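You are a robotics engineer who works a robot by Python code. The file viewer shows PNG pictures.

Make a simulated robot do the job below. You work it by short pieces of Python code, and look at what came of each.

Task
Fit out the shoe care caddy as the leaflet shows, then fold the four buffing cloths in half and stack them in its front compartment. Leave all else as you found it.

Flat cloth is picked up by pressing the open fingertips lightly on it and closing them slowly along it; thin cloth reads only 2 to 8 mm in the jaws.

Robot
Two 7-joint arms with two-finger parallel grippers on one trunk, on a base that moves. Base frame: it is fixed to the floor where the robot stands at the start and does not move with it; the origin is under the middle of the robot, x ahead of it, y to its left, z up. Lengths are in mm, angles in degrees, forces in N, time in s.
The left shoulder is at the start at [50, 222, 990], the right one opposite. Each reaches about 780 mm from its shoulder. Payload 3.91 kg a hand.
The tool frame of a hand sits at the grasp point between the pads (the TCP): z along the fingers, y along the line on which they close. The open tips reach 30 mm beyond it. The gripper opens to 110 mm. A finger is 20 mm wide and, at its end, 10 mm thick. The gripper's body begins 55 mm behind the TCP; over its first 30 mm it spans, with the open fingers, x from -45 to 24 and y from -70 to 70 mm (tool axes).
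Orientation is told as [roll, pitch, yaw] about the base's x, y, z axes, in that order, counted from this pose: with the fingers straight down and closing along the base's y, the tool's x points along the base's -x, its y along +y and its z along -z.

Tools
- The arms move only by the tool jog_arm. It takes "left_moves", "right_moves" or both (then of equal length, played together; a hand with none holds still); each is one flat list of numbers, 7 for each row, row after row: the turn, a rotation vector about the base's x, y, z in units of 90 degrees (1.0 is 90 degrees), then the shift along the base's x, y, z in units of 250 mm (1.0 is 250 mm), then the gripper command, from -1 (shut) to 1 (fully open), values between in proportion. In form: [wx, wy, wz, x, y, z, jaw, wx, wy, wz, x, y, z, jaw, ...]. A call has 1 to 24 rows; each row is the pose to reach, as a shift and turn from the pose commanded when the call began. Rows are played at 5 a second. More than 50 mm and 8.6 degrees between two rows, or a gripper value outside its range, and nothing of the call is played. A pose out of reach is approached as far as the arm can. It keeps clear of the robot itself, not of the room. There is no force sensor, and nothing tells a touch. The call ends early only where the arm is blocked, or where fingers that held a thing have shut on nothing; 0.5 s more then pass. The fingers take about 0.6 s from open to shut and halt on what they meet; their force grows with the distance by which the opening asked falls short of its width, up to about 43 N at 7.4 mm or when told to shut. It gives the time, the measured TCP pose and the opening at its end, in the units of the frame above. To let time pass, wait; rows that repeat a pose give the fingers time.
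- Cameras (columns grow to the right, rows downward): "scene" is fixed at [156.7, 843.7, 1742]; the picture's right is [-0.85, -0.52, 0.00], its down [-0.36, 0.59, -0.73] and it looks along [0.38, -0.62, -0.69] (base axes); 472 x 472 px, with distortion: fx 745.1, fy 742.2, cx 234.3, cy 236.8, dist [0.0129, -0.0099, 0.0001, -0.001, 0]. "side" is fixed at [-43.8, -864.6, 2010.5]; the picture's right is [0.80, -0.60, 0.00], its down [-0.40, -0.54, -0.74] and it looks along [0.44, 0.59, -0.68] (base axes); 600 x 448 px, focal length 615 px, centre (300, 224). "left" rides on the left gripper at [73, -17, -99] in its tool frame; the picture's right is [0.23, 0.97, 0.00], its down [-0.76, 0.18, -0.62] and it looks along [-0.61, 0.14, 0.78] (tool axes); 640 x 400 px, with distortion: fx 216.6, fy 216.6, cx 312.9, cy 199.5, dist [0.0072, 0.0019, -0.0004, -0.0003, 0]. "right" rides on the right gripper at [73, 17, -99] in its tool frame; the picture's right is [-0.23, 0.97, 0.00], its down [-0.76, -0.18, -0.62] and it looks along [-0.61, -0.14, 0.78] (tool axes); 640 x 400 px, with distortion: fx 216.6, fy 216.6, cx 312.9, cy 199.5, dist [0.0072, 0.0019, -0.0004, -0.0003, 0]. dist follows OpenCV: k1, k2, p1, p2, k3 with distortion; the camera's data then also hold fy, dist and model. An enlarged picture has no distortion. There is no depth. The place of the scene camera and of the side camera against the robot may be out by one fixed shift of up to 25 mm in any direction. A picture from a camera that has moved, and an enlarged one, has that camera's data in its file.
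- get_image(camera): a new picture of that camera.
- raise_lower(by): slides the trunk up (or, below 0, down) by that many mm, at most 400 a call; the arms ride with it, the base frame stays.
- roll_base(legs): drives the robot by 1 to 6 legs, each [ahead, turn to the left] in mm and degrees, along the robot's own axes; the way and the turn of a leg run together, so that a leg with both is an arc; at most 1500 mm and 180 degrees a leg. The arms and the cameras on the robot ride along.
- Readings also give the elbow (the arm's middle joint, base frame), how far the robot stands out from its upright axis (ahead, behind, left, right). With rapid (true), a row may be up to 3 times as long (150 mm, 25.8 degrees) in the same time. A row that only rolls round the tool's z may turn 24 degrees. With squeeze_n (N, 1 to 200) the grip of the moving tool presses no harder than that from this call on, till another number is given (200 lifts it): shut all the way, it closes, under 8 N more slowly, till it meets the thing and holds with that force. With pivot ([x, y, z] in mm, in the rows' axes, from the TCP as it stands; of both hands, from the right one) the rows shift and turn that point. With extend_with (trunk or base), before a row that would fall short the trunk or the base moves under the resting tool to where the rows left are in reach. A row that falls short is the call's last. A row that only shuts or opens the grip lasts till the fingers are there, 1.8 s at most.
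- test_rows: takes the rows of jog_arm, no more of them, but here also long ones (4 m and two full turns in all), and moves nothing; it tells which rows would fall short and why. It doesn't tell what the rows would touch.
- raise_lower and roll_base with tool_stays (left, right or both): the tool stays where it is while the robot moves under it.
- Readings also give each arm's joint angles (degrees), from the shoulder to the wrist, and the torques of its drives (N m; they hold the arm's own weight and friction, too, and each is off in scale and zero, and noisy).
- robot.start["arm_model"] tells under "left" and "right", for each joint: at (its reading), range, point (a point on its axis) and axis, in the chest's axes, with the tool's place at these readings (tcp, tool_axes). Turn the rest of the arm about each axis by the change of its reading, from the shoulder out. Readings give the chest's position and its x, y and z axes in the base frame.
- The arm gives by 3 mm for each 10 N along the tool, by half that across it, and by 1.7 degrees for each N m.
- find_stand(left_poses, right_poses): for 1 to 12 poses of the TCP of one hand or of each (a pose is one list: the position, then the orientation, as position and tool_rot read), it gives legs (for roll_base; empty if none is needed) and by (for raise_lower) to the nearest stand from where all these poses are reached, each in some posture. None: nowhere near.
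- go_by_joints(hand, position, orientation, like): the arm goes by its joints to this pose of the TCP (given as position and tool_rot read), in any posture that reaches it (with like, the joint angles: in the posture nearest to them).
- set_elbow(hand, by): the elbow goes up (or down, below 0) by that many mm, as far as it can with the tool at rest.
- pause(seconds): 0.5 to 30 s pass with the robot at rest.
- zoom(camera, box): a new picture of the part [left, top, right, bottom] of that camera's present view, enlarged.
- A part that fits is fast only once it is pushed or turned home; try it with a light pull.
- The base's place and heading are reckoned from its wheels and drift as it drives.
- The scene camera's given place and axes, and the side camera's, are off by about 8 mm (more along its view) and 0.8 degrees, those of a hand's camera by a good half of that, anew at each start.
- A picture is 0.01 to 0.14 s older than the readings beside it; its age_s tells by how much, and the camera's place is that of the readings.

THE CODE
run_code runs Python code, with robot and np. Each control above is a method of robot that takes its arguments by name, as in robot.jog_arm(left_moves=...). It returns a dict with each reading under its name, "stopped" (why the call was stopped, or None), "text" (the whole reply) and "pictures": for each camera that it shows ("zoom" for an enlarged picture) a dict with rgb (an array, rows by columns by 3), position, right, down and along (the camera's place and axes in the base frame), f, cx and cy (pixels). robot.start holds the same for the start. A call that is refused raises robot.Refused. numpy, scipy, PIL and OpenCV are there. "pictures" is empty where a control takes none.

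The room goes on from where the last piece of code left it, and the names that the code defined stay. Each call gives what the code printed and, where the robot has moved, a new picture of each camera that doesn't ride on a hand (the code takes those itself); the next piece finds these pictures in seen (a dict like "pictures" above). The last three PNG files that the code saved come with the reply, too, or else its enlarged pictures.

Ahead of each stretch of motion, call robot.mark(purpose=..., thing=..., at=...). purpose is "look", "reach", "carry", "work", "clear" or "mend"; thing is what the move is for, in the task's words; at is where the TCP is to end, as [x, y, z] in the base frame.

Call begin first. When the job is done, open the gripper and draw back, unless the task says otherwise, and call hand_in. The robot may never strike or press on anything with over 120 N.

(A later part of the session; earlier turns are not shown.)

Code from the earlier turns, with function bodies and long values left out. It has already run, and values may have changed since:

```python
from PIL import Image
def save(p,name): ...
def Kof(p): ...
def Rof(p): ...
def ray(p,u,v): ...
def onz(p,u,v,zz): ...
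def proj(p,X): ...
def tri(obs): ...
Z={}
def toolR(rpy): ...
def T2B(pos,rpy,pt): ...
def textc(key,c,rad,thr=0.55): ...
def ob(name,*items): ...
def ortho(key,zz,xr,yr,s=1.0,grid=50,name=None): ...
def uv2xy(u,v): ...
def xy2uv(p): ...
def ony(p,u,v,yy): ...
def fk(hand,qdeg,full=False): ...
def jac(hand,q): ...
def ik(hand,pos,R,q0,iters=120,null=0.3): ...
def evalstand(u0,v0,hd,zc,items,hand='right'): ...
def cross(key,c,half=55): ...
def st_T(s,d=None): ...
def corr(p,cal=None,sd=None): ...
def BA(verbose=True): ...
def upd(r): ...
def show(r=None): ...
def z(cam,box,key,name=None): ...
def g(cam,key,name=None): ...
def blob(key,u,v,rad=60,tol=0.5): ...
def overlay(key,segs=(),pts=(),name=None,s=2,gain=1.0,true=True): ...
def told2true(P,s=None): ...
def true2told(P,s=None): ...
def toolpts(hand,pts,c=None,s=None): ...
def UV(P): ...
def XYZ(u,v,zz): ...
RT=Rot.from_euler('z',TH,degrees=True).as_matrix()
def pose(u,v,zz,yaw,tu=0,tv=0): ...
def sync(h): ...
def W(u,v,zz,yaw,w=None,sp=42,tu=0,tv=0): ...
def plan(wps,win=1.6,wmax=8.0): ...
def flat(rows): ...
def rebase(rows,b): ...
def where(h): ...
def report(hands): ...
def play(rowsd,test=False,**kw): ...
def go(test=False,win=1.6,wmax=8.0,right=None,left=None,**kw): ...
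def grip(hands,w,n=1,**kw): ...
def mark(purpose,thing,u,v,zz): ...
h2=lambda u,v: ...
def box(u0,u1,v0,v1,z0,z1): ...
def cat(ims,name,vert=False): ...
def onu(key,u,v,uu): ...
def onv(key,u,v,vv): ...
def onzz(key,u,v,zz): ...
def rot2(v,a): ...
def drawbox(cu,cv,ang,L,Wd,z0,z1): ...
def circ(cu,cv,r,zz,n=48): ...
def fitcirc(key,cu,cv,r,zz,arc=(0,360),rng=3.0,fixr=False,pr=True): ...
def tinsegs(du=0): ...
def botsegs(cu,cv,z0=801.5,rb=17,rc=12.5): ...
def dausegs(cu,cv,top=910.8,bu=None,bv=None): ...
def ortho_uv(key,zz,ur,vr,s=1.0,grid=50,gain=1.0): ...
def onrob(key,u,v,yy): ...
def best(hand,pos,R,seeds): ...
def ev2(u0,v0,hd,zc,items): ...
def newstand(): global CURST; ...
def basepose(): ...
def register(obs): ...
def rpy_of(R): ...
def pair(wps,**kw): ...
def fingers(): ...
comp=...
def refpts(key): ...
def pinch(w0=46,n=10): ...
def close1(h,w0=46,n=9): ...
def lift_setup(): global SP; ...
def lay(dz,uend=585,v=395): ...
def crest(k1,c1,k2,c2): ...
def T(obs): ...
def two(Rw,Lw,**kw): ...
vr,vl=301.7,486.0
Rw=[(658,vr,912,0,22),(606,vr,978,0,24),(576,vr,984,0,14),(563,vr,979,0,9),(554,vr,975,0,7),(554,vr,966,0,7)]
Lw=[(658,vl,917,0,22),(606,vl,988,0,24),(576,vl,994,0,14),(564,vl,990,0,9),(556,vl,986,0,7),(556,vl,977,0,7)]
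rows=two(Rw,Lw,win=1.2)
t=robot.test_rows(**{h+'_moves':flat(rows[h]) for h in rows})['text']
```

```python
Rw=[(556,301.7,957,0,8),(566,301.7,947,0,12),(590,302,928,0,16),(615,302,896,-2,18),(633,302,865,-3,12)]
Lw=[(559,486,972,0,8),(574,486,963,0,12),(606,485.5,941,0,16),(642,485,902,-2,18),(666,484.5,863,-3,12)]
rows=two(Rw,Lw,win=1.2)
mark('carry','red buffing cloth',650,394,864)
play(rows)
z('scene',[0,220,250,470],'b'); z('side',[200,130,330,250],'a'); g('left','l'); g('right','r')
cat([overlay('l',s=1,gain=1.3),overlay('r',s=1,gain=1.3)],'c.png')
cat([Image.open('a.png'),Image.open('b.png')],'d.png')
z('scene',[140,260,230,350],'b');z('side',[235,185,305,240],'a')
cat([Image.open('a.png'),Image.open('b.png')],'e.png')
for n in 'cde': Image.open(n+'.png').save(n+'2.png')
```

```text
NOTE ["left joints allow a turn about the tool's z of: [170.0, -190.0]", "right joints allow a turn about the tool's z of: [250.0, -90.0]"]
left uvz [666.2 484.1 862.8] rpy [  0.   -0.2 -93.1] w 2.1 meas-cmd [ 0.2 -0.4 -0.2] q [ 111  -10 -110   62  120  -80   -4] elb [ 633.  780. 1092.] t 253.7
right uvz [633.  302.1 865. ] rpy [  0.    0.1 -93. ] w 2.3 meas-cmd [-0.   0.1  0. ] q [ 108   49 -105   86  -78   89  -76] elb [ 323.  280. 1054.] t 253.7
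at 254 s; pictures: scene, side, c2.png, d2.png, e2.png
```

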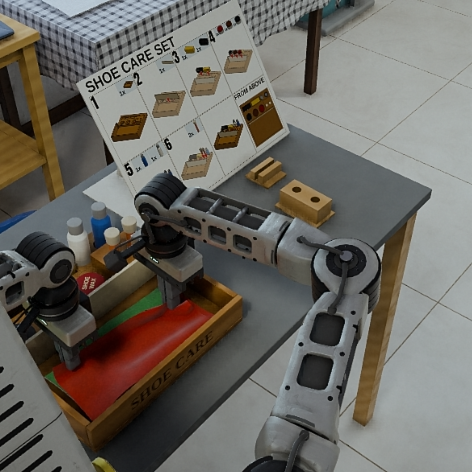

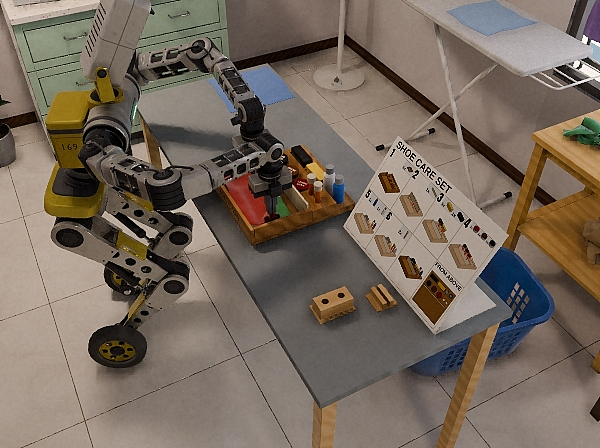

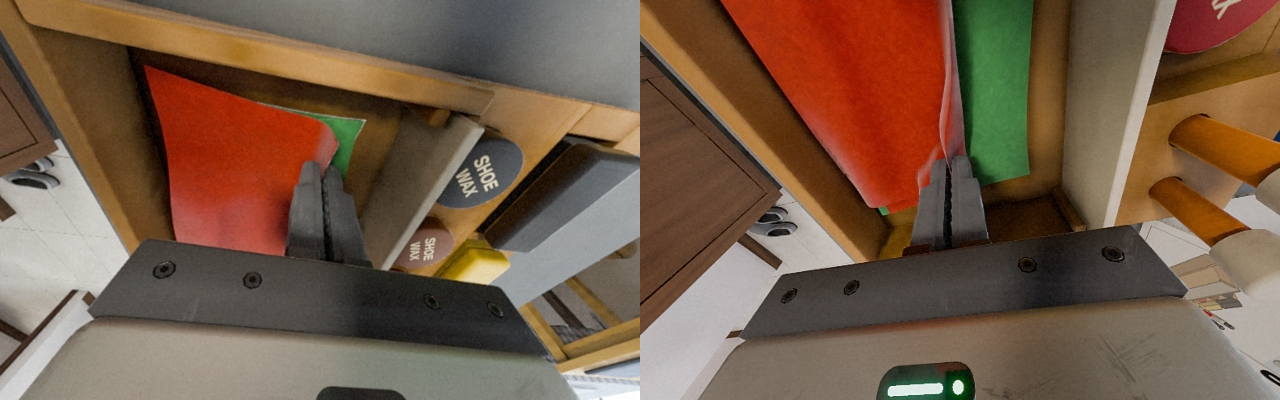

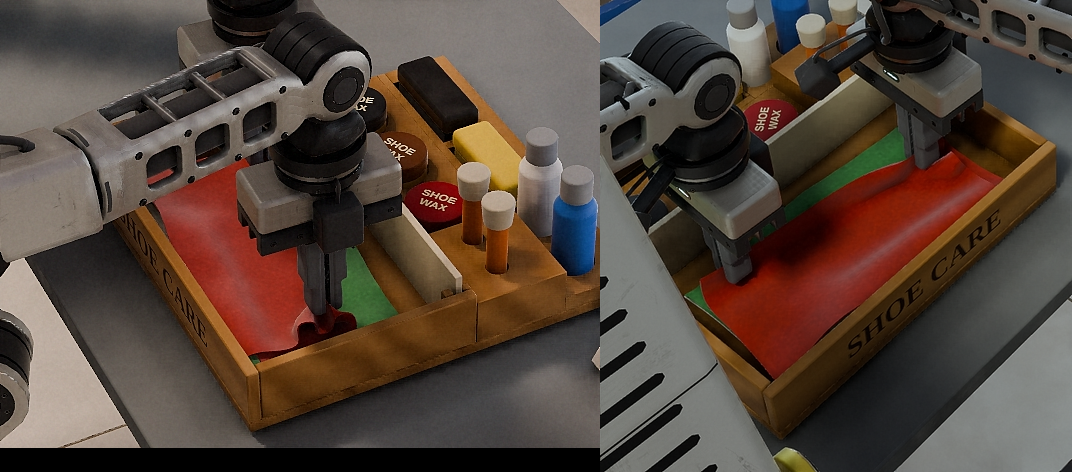

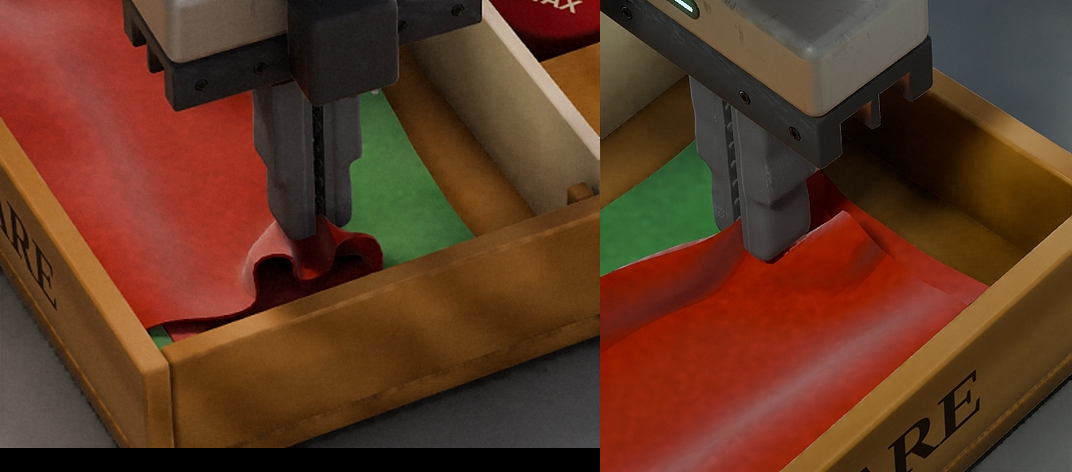

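```python
mark('clear','red buffing cloth',655,394,960)
go(right=[dict(W(646,302,868,-93,w=30,sp=8),t=3),dict(W(650,302,900,-93,w=32,sp=14)),W(650,302,960,-90,w=46,sp=28)],
   left=[dict(W(674,484.5,866,-93,w=28,sp=8),t=3),dict(W(674,484.5,900,-93,w=30,sp=14)),W(660,486,960,-90,w=46,sp=28)],win=1.0)
z('scene',[0,220,250,470],'b'); z('side',[200,130,330,250],'a'); g('left','l'); g('right','r')
cat([overlay('l',s=1,gain=1.3),overlay('r',s=1,gain=1.3)],'c.png')
cat([Image.open('a.png'),Image.open('b.png')],'d.png')
cat([ortho_uv('l',830,(530,730),(380,560),3,gain=1.4),ortho_uv('r',830,(530,730),(230,440),3,gain=1.4)],'e.png')
```

```text
NOTE ["left joints allow a turn about the tool's z of: [170.0, -180.0]", "right joints allow a turn about the tool's z of: [260.0, -90.0]"]
right uvz [649.5 302.1 960.8] rpy [  0.1   0.2 -90.3] w 46.2 meas-cmd [-0.5  0.1  0.8] q [ 115   42 -100   74  -74  101  -82] elb [ 344.  298. 1089.] t 256.0
left uvz [659.9 485.8 960.5] rpy [ -0.2   0.1 -89.9] w 46.0 meas-cmd [-0.1 -0.2  0.5] q [ 119  -12 -104   54  125  -92   -4] elb [ 612.  782. 1131.] t 256.0
at 256 s; pictures: scene, side, c.png, d.png, e.png
```

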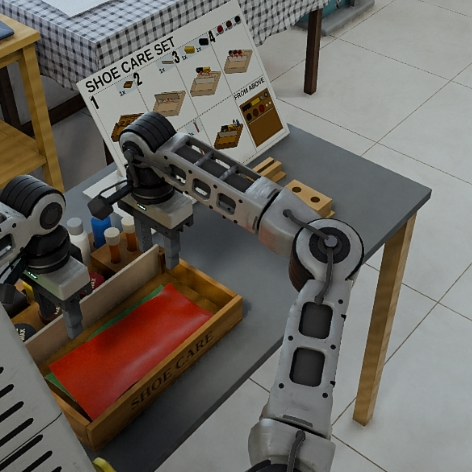

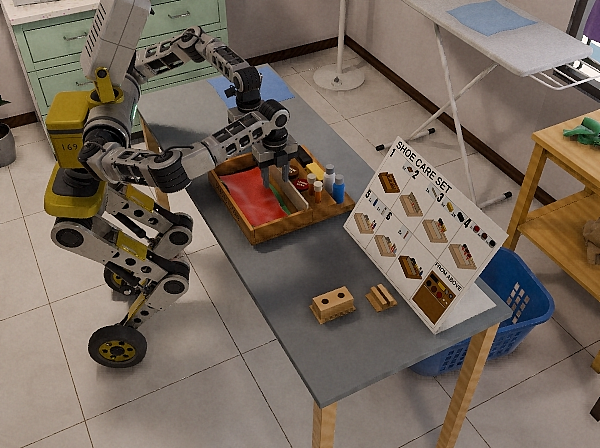

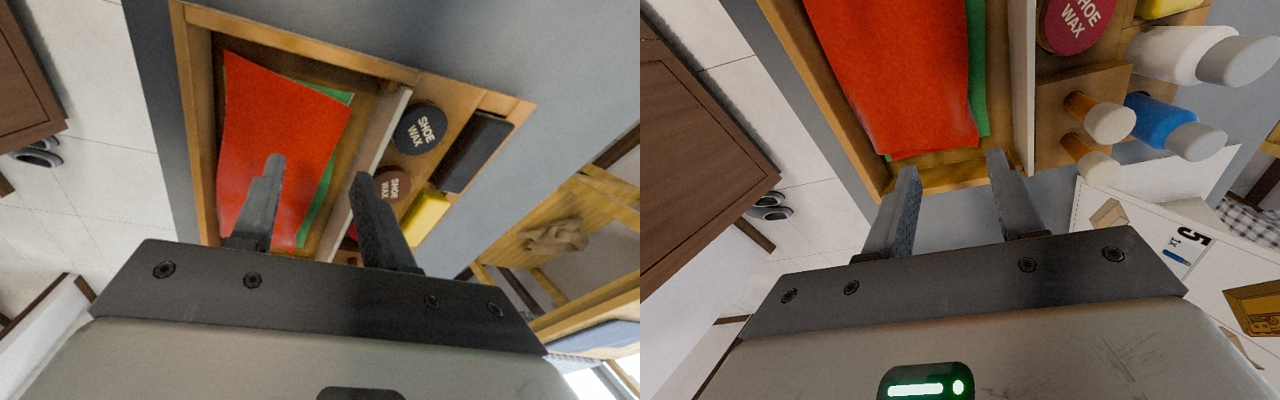

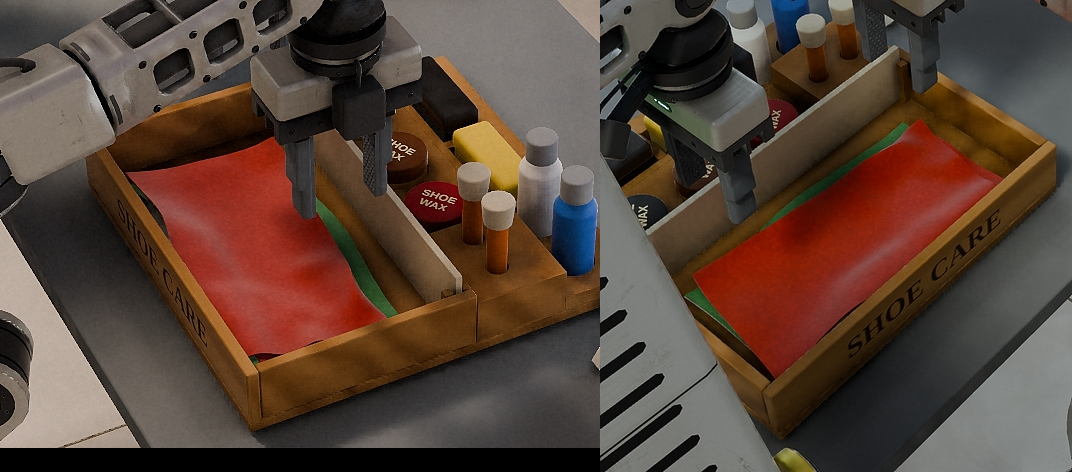

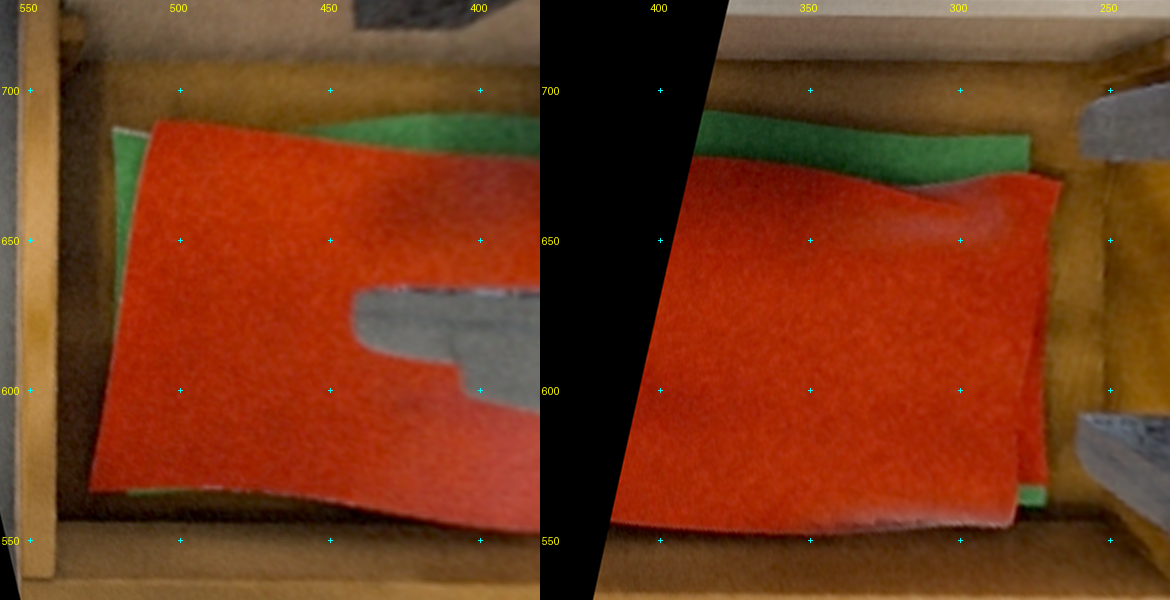

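```python
z('side',[235,190,295,235],'a'); z('right',[220,90,360,180],'b'); z('scene',[35,345,125,435],'d'); z('left',[205,30,365,130],'e'); z('scene',[140,265,230,355],'f')
cat([Image.open('a.png'),Image.open('b.png')],'c.png'); cat([Image.open('d.png'),Image.open('f.png')],'c2.png'); Image.open('e.png').save('c3.png')
```

```text
at 256 s; pictures: c.png, c2.png, c3.png
```

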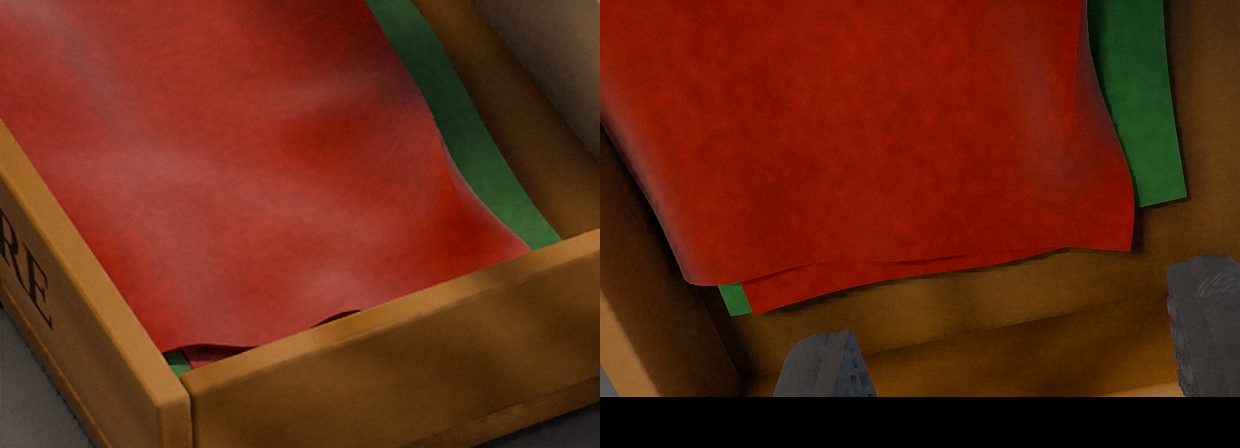

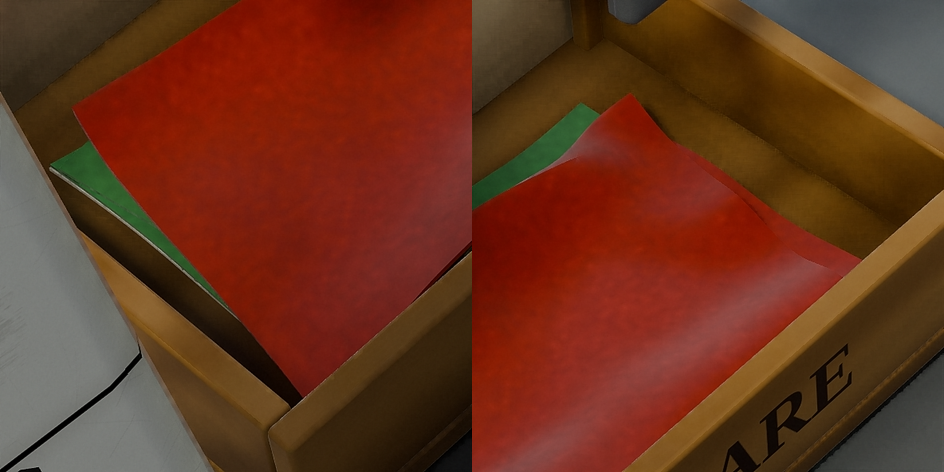

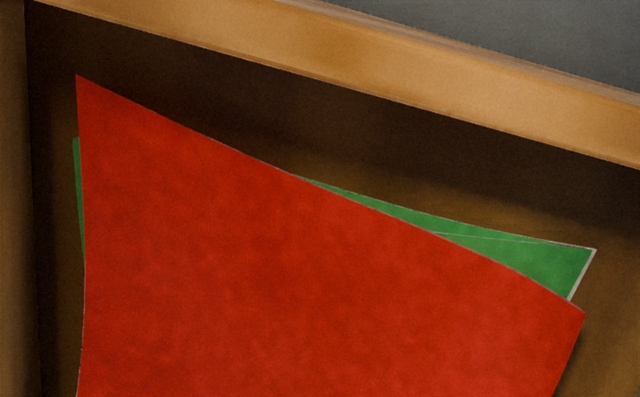

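```python
for nm,o in (('fold R',[('b',531,250),('f',159,95)]),('green BR',[('b',586,198),('f',111,103)]),('fold L',[('e',585,315),('d',73,108)]),('green BL',[('e',596,249),('d',50,166)]),('top crest R',[('b',112,284),('f',355,267)])):
    X,e=T(o); print(nm,UV(X).round(0),e.round(1))
for zz in (822,828,834): print(zz,'botR',onzz('b',152,314,zz).round(0),'topL',onzz('e',76,74,zz).round(0),'top curl',onzz('b',88,280,zz).round(0))
I=z('right',[225,130,275,170],'g'); 
Image.fromarray((255*(np.asarray(Z['g']['rgb'])/255.)**(1/1.9)).astype(np.uint8)).save('c.png')
z('side',[205,160,275,215],'h'); Image.fromarray((255*(np.asarray(Z['h']['rgb'])/255.)**(1/1.6)).astype(np.uint8)).save('c2.png')
```

```text
fold R [670. 265. 827.] [0.9 0.9]
green BR [687. 272. 817.] [0.8 0.8]
fold L [691. 508. 830.] [0.6 0.6]
green BL [692. 520. 813.] [0.2 0.2]
top crest R [566. 287. 840.] [1.4 1.4]
822 botR [564. 267. 822.] topL [564. 529. 822.] top curl [552. 280. 822.]
828 botR [567. 270. 828.] topL [566. 530. 828.] top curl [554. 283. 828.]
834 botR [570. 272. 834.] topL [568. 531. 834.] top curl [557. 285. 834.]
at 256 s; pictures: c.png, h.png, c2.png
```

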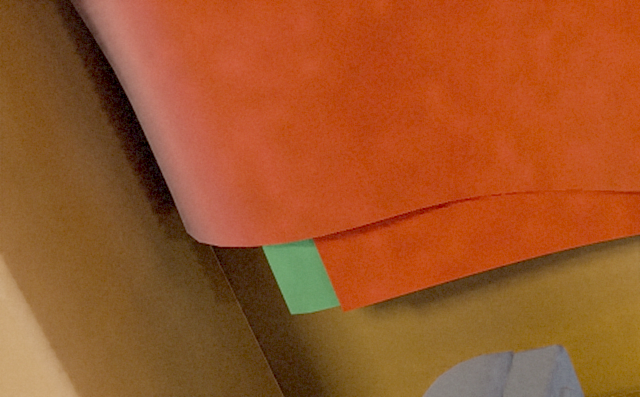

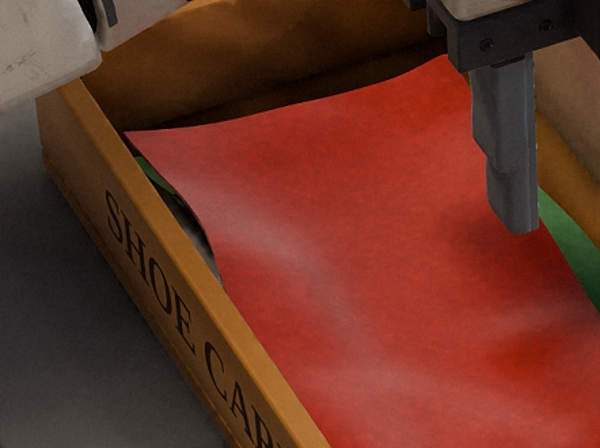

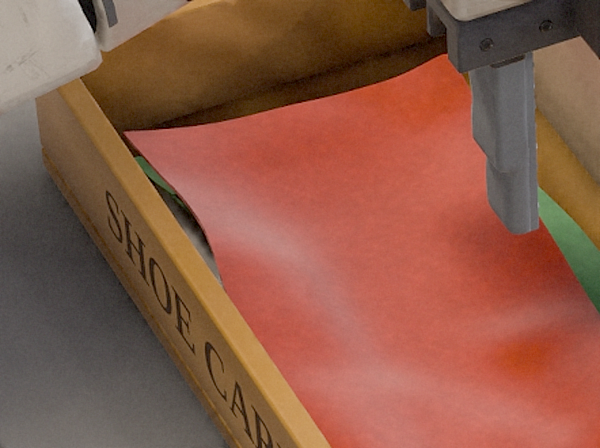

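```python
for tu,tv in((5,0),(0,5)):
    p=pose(660,290,854,-90,tu,tv); print(tu,tv,(RT.T@p[1][:,2]).round(3))
```

```text
5 0 [ 0.    0.09 -1.  ]
0 5 [-0.09  0.   -1.  ]
at 256 s; pictures: none, as the robot has not moved
```

```python
mark('work','red buffing cloth (even out the fold)',671,290,854)
go(right=[W(657,290,880,-90,w=4,sp=24,tv=-5),W(657,290,854,-90,sp=9,tv=-5),dict(W(658,290,854,-90,sp=6,tv=-5),t=0.6),W(671,290,854,-90,sp=5,tv=-5)],win=0.8)
def chk():
    z('scene',[120,255,240,375],'b'); z('side',[225,175,305,240],'a'); g('left','l'); g('right','r')
    cat([Image.open('a.png'),Image.open('b.png')],'d.png')
    cat([ortho_uv('l',828,(530,730),(380,560),3,gain=1.4),ortho_uv('r',828,(530,730),(230,440),3,gain=1.4)],'e.png')
    overlay('r',s=1.5,gain=1.4).save('c.png')
chk()
```

```text
NOTE ["right joints allow a turn about the tool's z of: [260.0, -90.0]"]
right uvz [670.6 290.3 853.7] rpy [  5.2   0.1 -90. ] w 3.9 meas-cmd [-0.4  0.4 -0.3] q [ 104   46 -103   78  -80   84  -82] elb [ 341.  286. 1045.] t 258.7
Traceback (most recent call last):
  File "code129", line 8, in <module>
    chk()
    ~~~^^
  File "code129", line 7, in chk
    overlay('r',s=1.5,gain=1.4).save('c.png')
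    ~~~~~~~^^^^^^^^^^^^^^^^^^^^
  File "code26", line 6, in overlay
    I=Image.fromarray(a); I=I.resize((I.width*s,I.height*s),Image.BICUBIC); d=ImageDraw.Draw(I)
                            ~~~~~~~~^^^^^^^^^^^^^^^^^^^^^^^^^^^^^^^^^^^^^^
TypeError: 'float' object cannot be interpreted as an integer
at 259 s; pictures: scene, side, r.png, d.png, e.png
```

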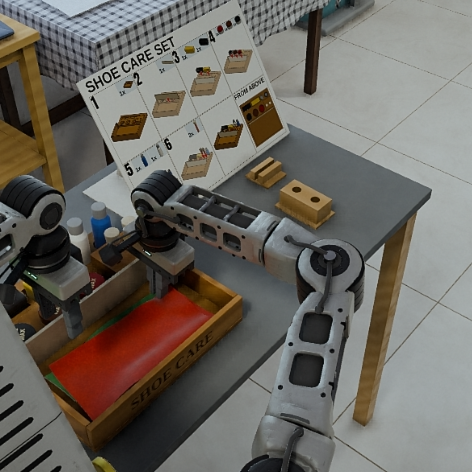

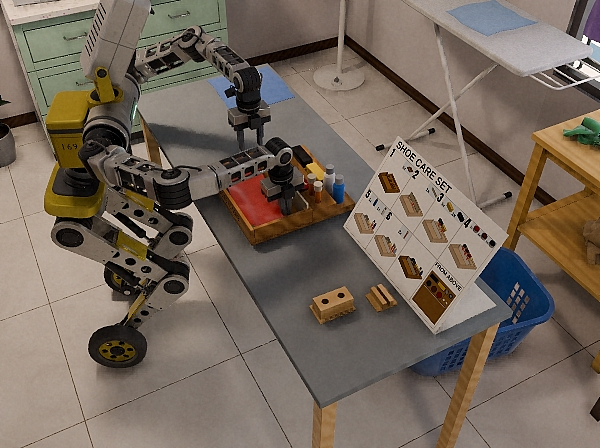

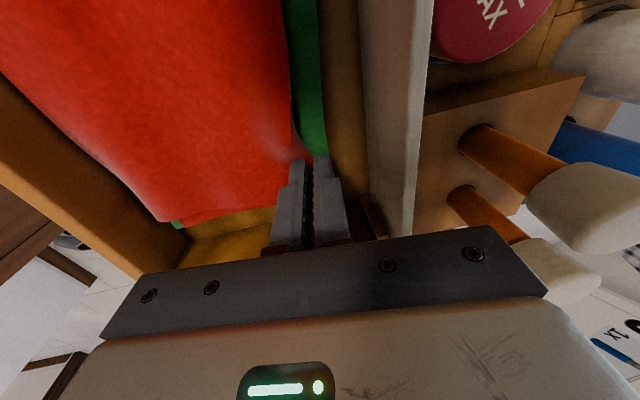

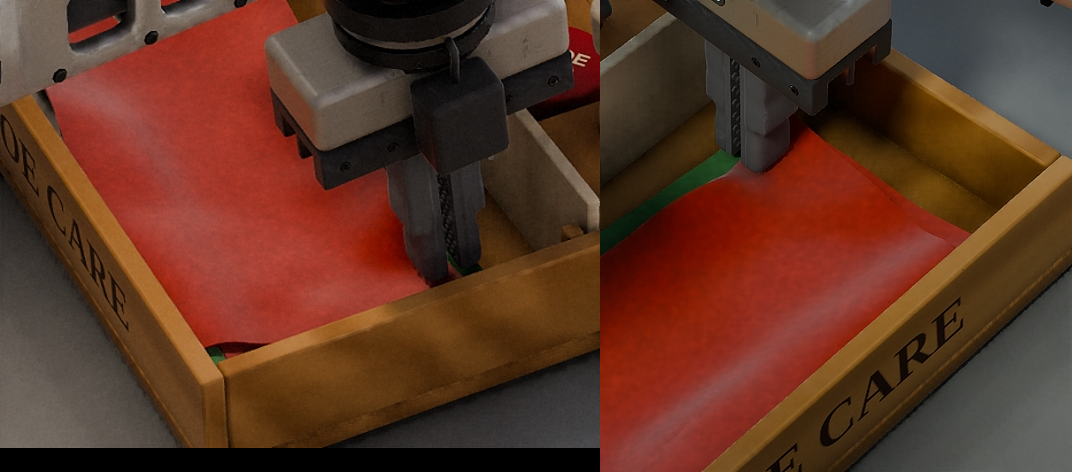

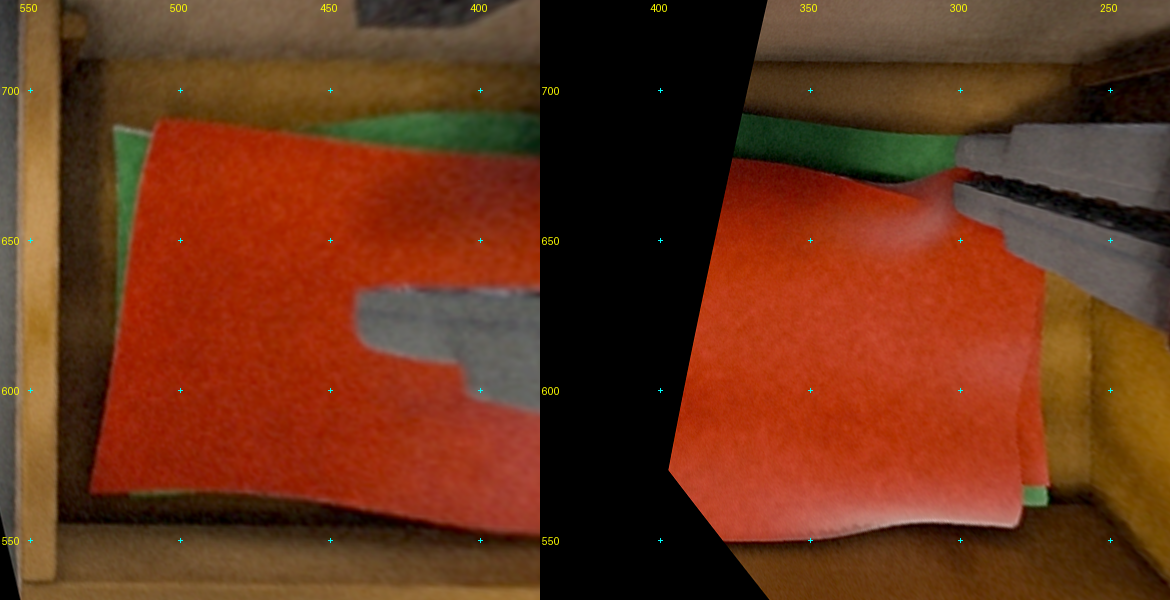

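```python
def br(key,gain=1.6): return Image.fromarray((255*(np.asarray(Z[key]['rgb'])/255.)**(1/gain)).astype(np.uint8))
z('right',[240,70,380,190],'g'); z('scene',[135,265,200,330],'h'); z('side',[260,190,300,225],'i'); z('left',[260,190,340,260],'j')
br('g').save('c.png'); cat([br('h'),br('i')],'d.png'); br('j').save('e.png')
```

```text
at 259 s; pictures: c.png, d.png, e.png
```

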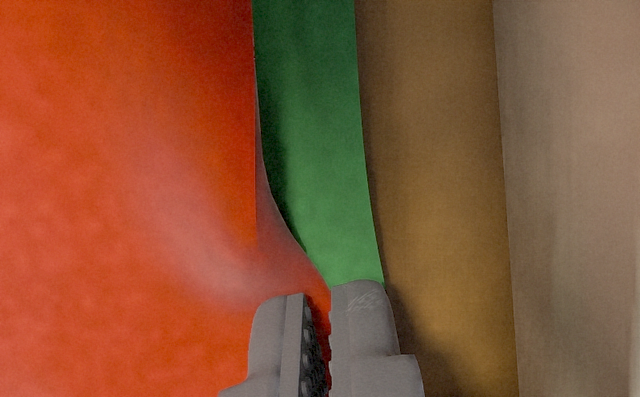

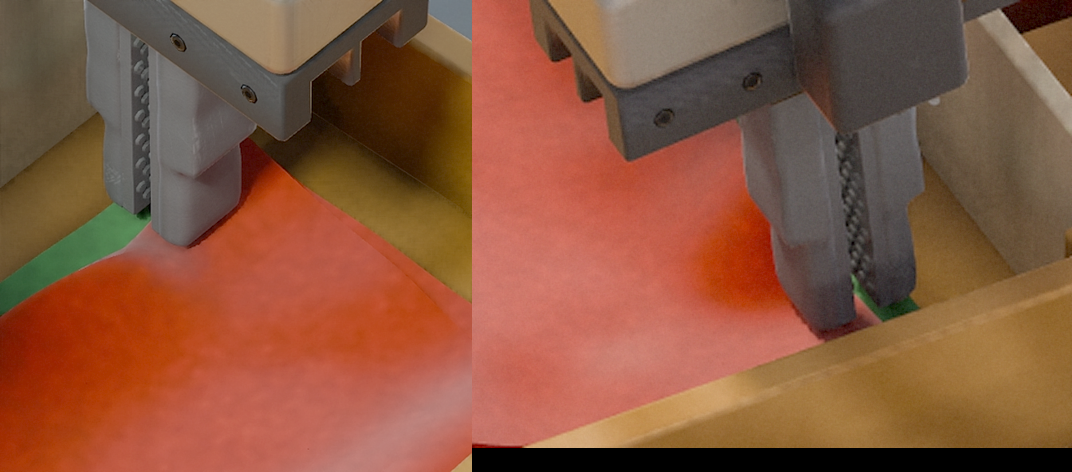

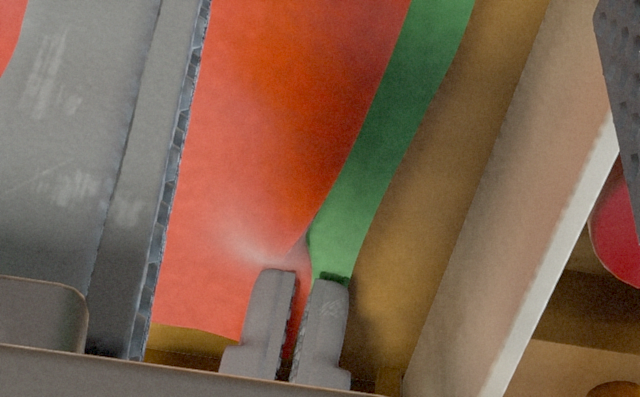

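```python
def chk():
    z('scene',[120,255,240,375],'b'); z('side',[225,175,305,240],'a'); g('left','l'); g('right','r')
    cat([Image.open('a.png'),Image.open('b.png')],'d.png')
    cat([ortho_uv('l',828,(530,730),(380,560),3,gain=1.4),ortho_uv('r',828,(530,730),(230,440),3,gain=1.4)],'e.png')
    overlay('r',s=2,gain=1.4).save('c.png')
mark('work','red buffing cloth (even out the fold)',662,290,847)
go(right=[W(670,290,868,-90,w=6,sp=10,tv=-3),dict(W(657,290,868,-90,w=38,sp=12),t=2.5),W(657,290,847,-90,sp=8),dict(W(657,290,847,-90),t=1.2),dict(W(663,290,847,-90,w=26),t=3)],win=0.6)
chk()
```

```text
NOTE ["right joints allow a turn about the tool's z of: [260.0, -90.0]"]
right uvz [662.4 290.  848.6] rpy [ -0.3   0.  -90.2] w 26.0 meas-cmd [-0.6 -0.   1.6] q [ 103   44 -104   76  -80   88  -83] elb [ 351.  289. 1044.] t 261.6
at 262 s; pictures: scene, side, d.png, e.png, c.png
```

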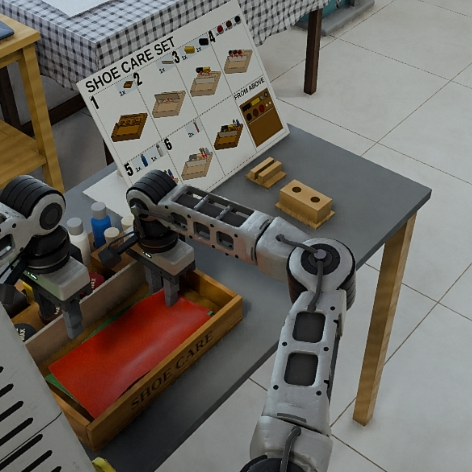

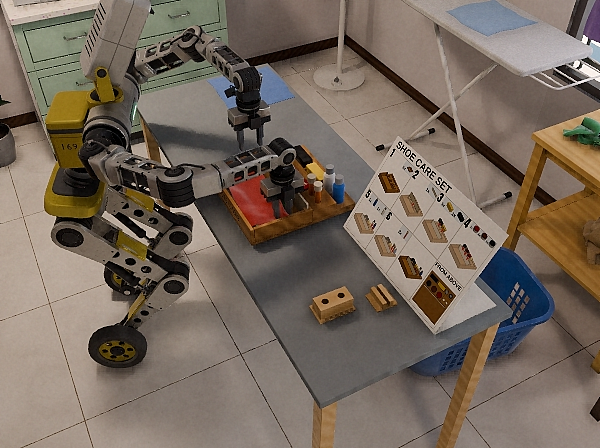

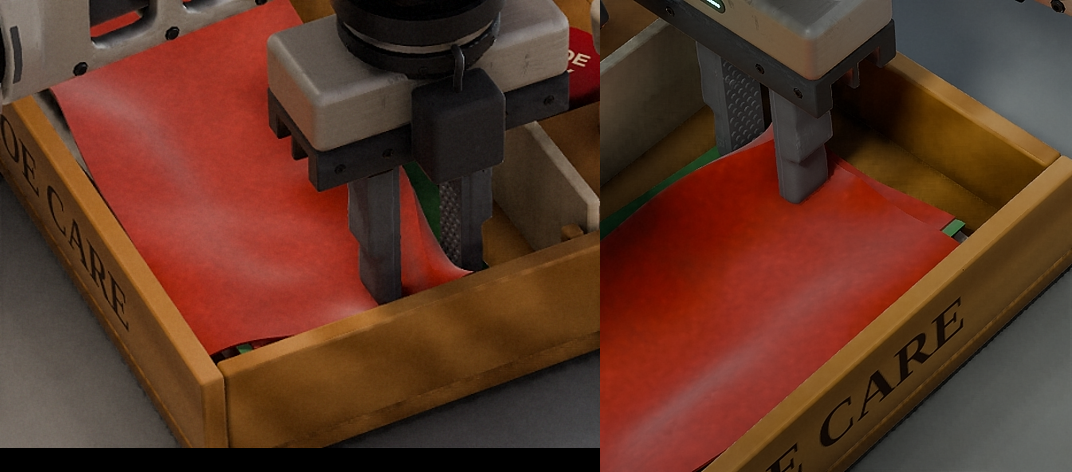

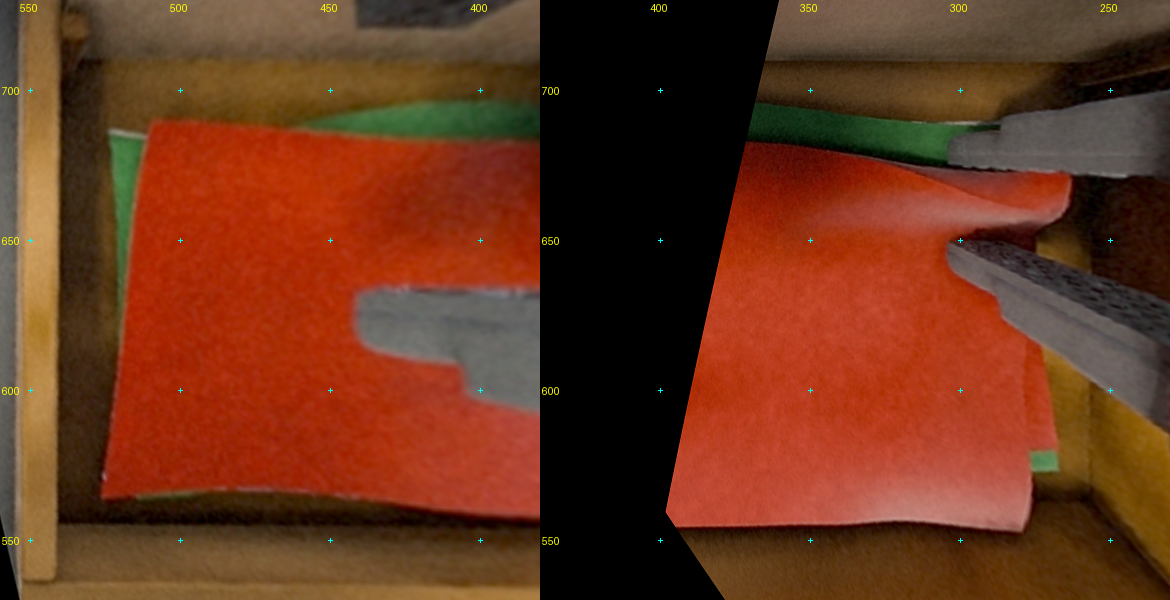

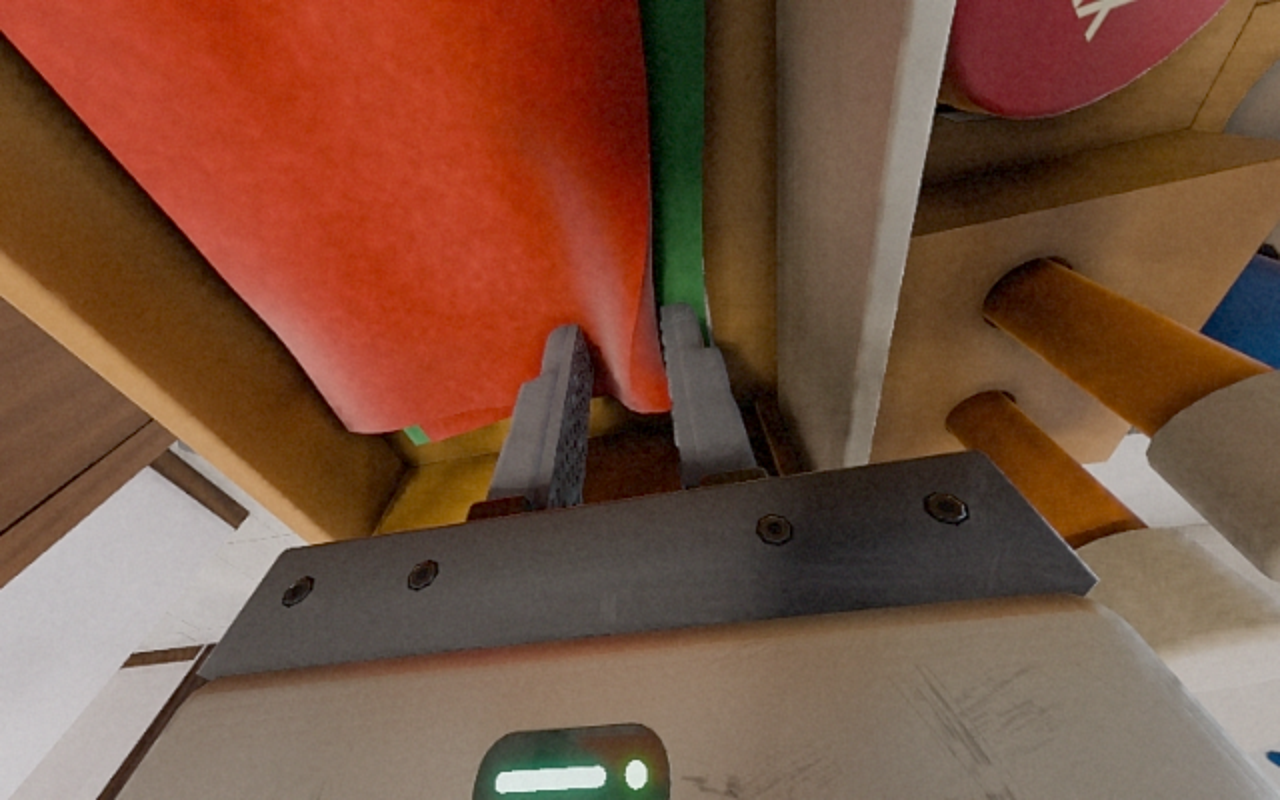

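```python
z('right',[275,150,355,220],'g'); z('scene',[140,270,195,325],'h'); z('side',[268,195,298,221],'i'); z('left',[270,205,330,255],'j')
br('g').save('c.png'); cat([br('h'),br('i')],'d.png'); br('j').save('e.png')
```

```text
at 262 s; pictures: c.png, d.png, e.png
```

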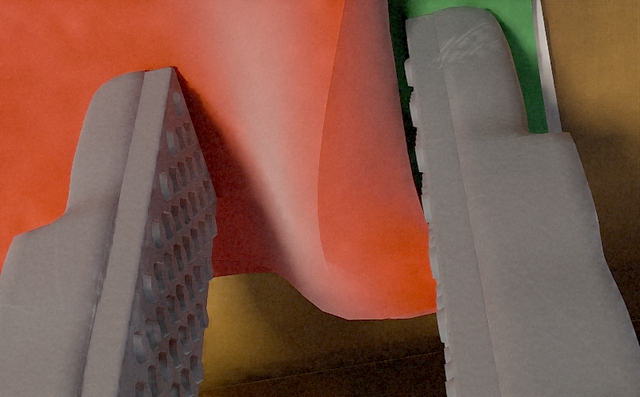

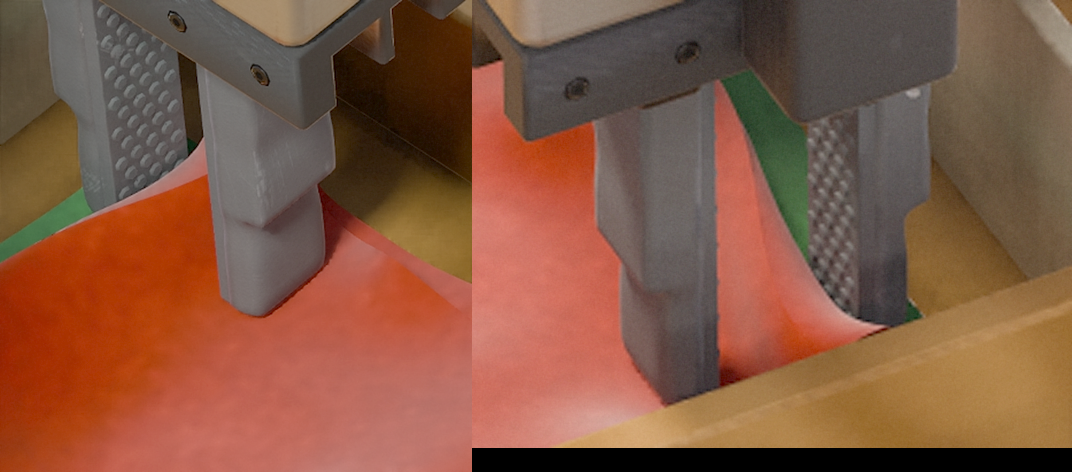

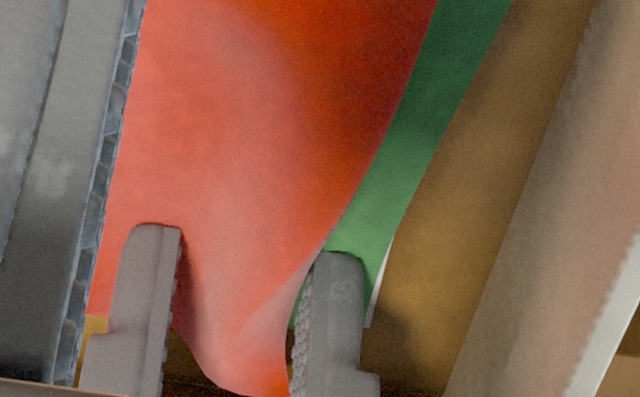

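```python
mark('mend','red buffing cloth (slide the stack back)',657,290,847)
go(right=[dict(W(657,290,847,-90,w=38),t=3),dict(W(657,290,847,-90),t=1.0),W(657,290,865,-90,sp=10),W(652,300,960,-90,w=46,sp=30)],win=0.7)
mark('clear','red buffing cloth',652,300,960)
chk()
```

```text
NOTE ["right joints allow a turn about the tool's z of: [260.0, -90.0]"]
right uvz [652.  299.5 959.8] rpy [  0.2   0.1 -90.1] w 44.6 meas-cmd [-0.  -0.4 -0.2] q [ 115   42 -101   73  -74  101  -83] elb [ 345.  300. 1090.] t 264.1
at 264 s; pictures: scene, side, d.png, e.png, c.png
```

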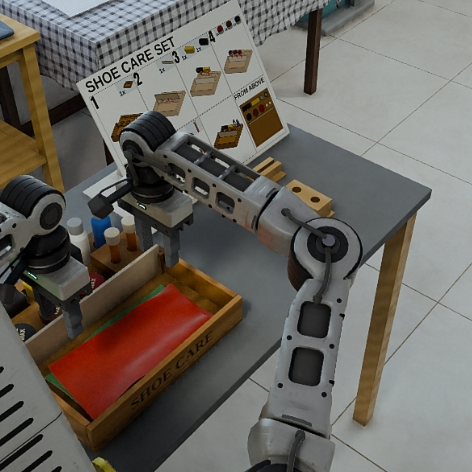

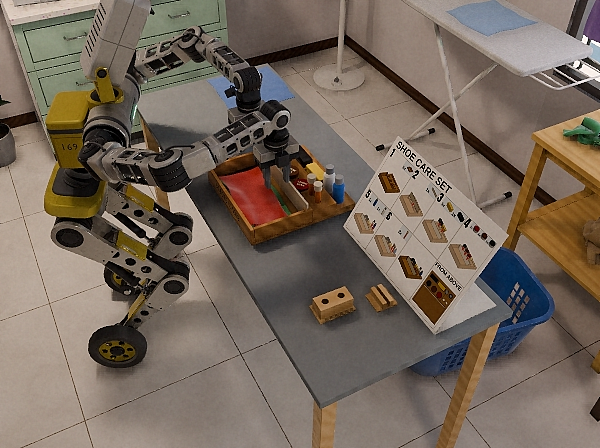

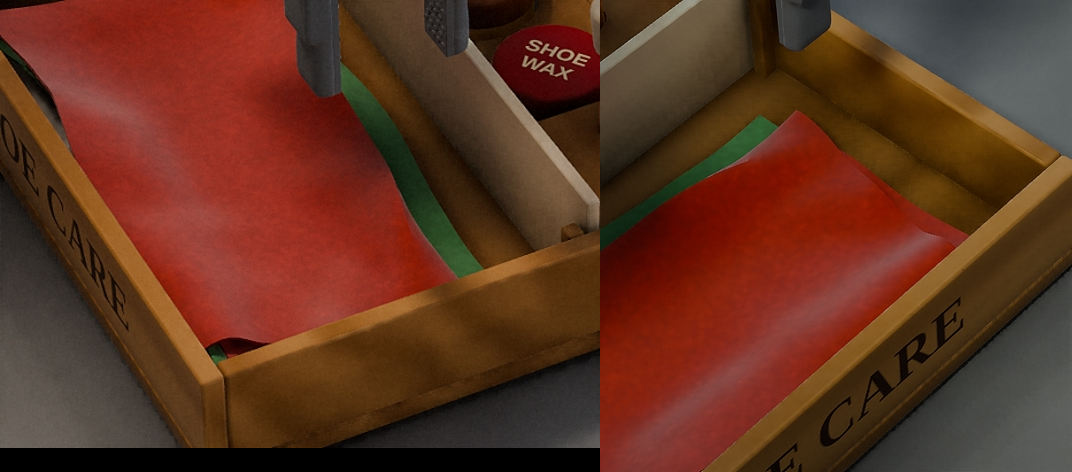

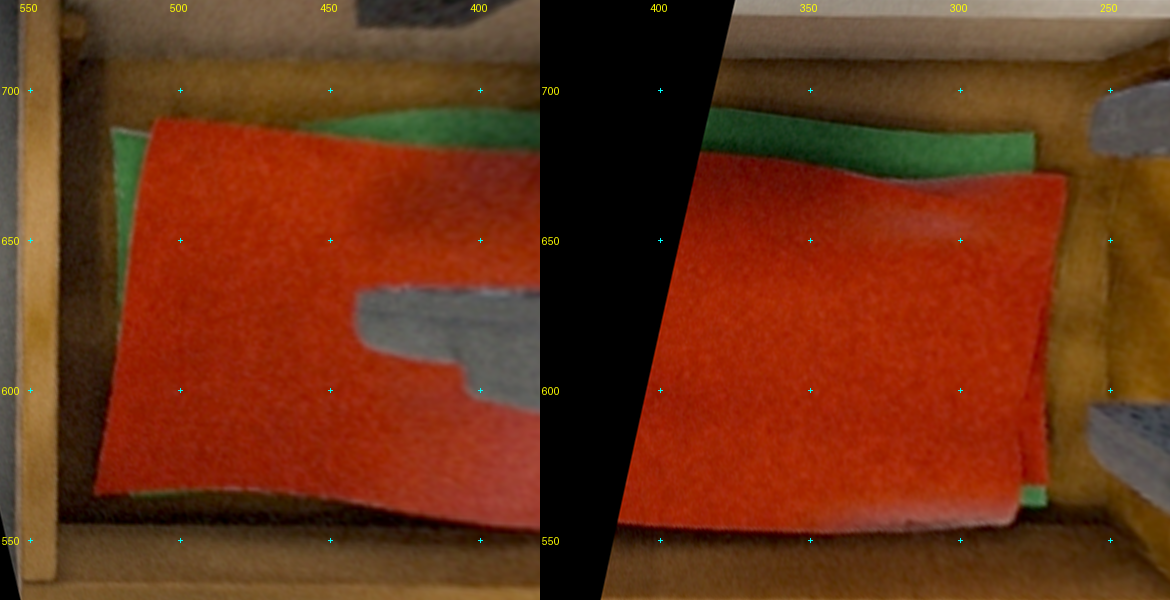

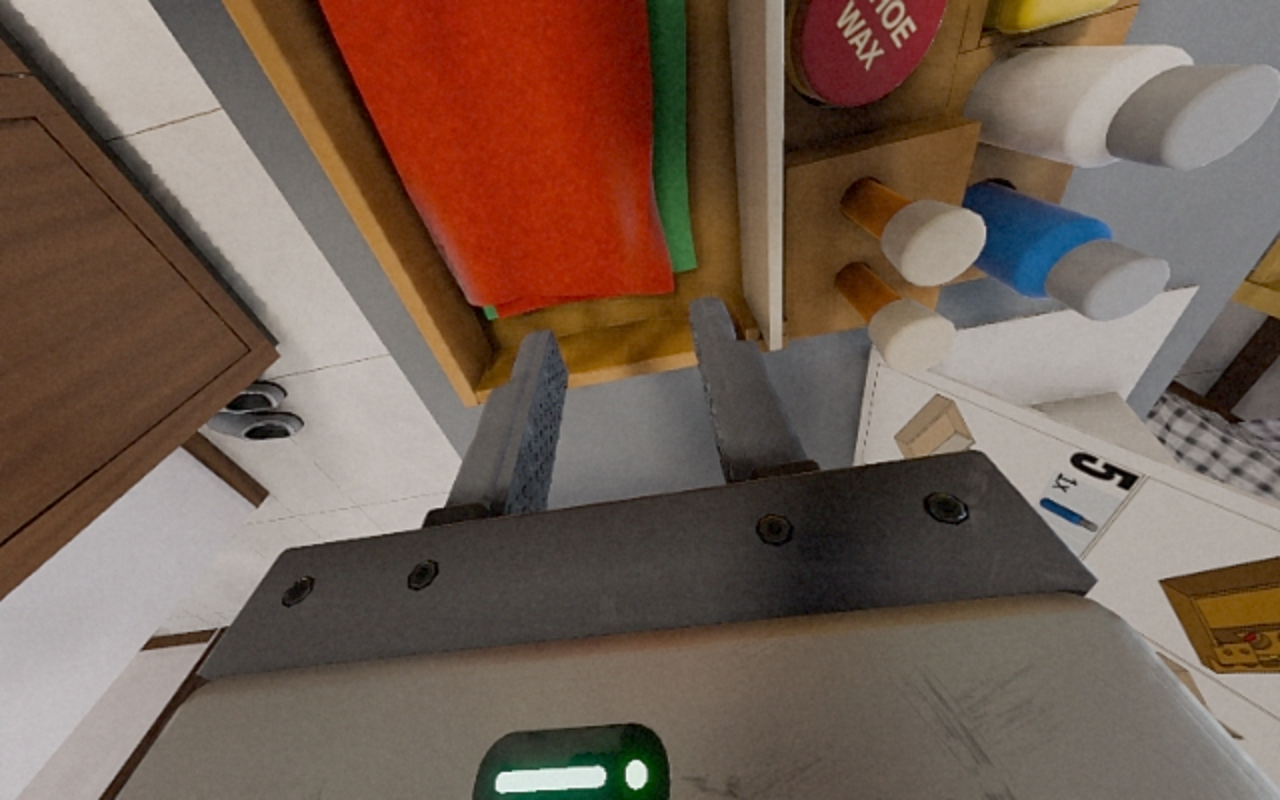

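```python
mark('reach','blue buffing cloth',850,670,960)
r=upd(robot.roll_base(legs=[[46,36.3]])); print(r['stopped']); print(r['text'][:80])
newstand(); print(basepose()); report(['left','right'])
g('right','r'); g('left','l'); refpts('r').save('c.png'); refpts('l').save('d.png')
```

```text
None
clock: 266.3
left_position: [887.8, 641.4, 959.8]
left_tool_rot: [-0.3, 0.1, -62
(array([335.74, 754.77]), np.float64(13.077457701887685))
left uvz [798.2 758.  959.8] rpy [ -0.3   0.1 -53. ] w 46.0 meas-cmd [0. 0. 0.] q [ 119  -12 -104   54  125  -92   -4] elb [ 591.  977. 1131.] t 266.3
right uvz [903.8 604.6 960.1] rpy [ -0.    0.1 -53.3] w 44.6 meas-cmd [0. 0. 0.] q [ 115   42 -101   73  -74  101  -83] elb [ 666.  432. 1090.] t 266.3
at 266 s; pictures: scene, side, l.png, c.png, d.png
```

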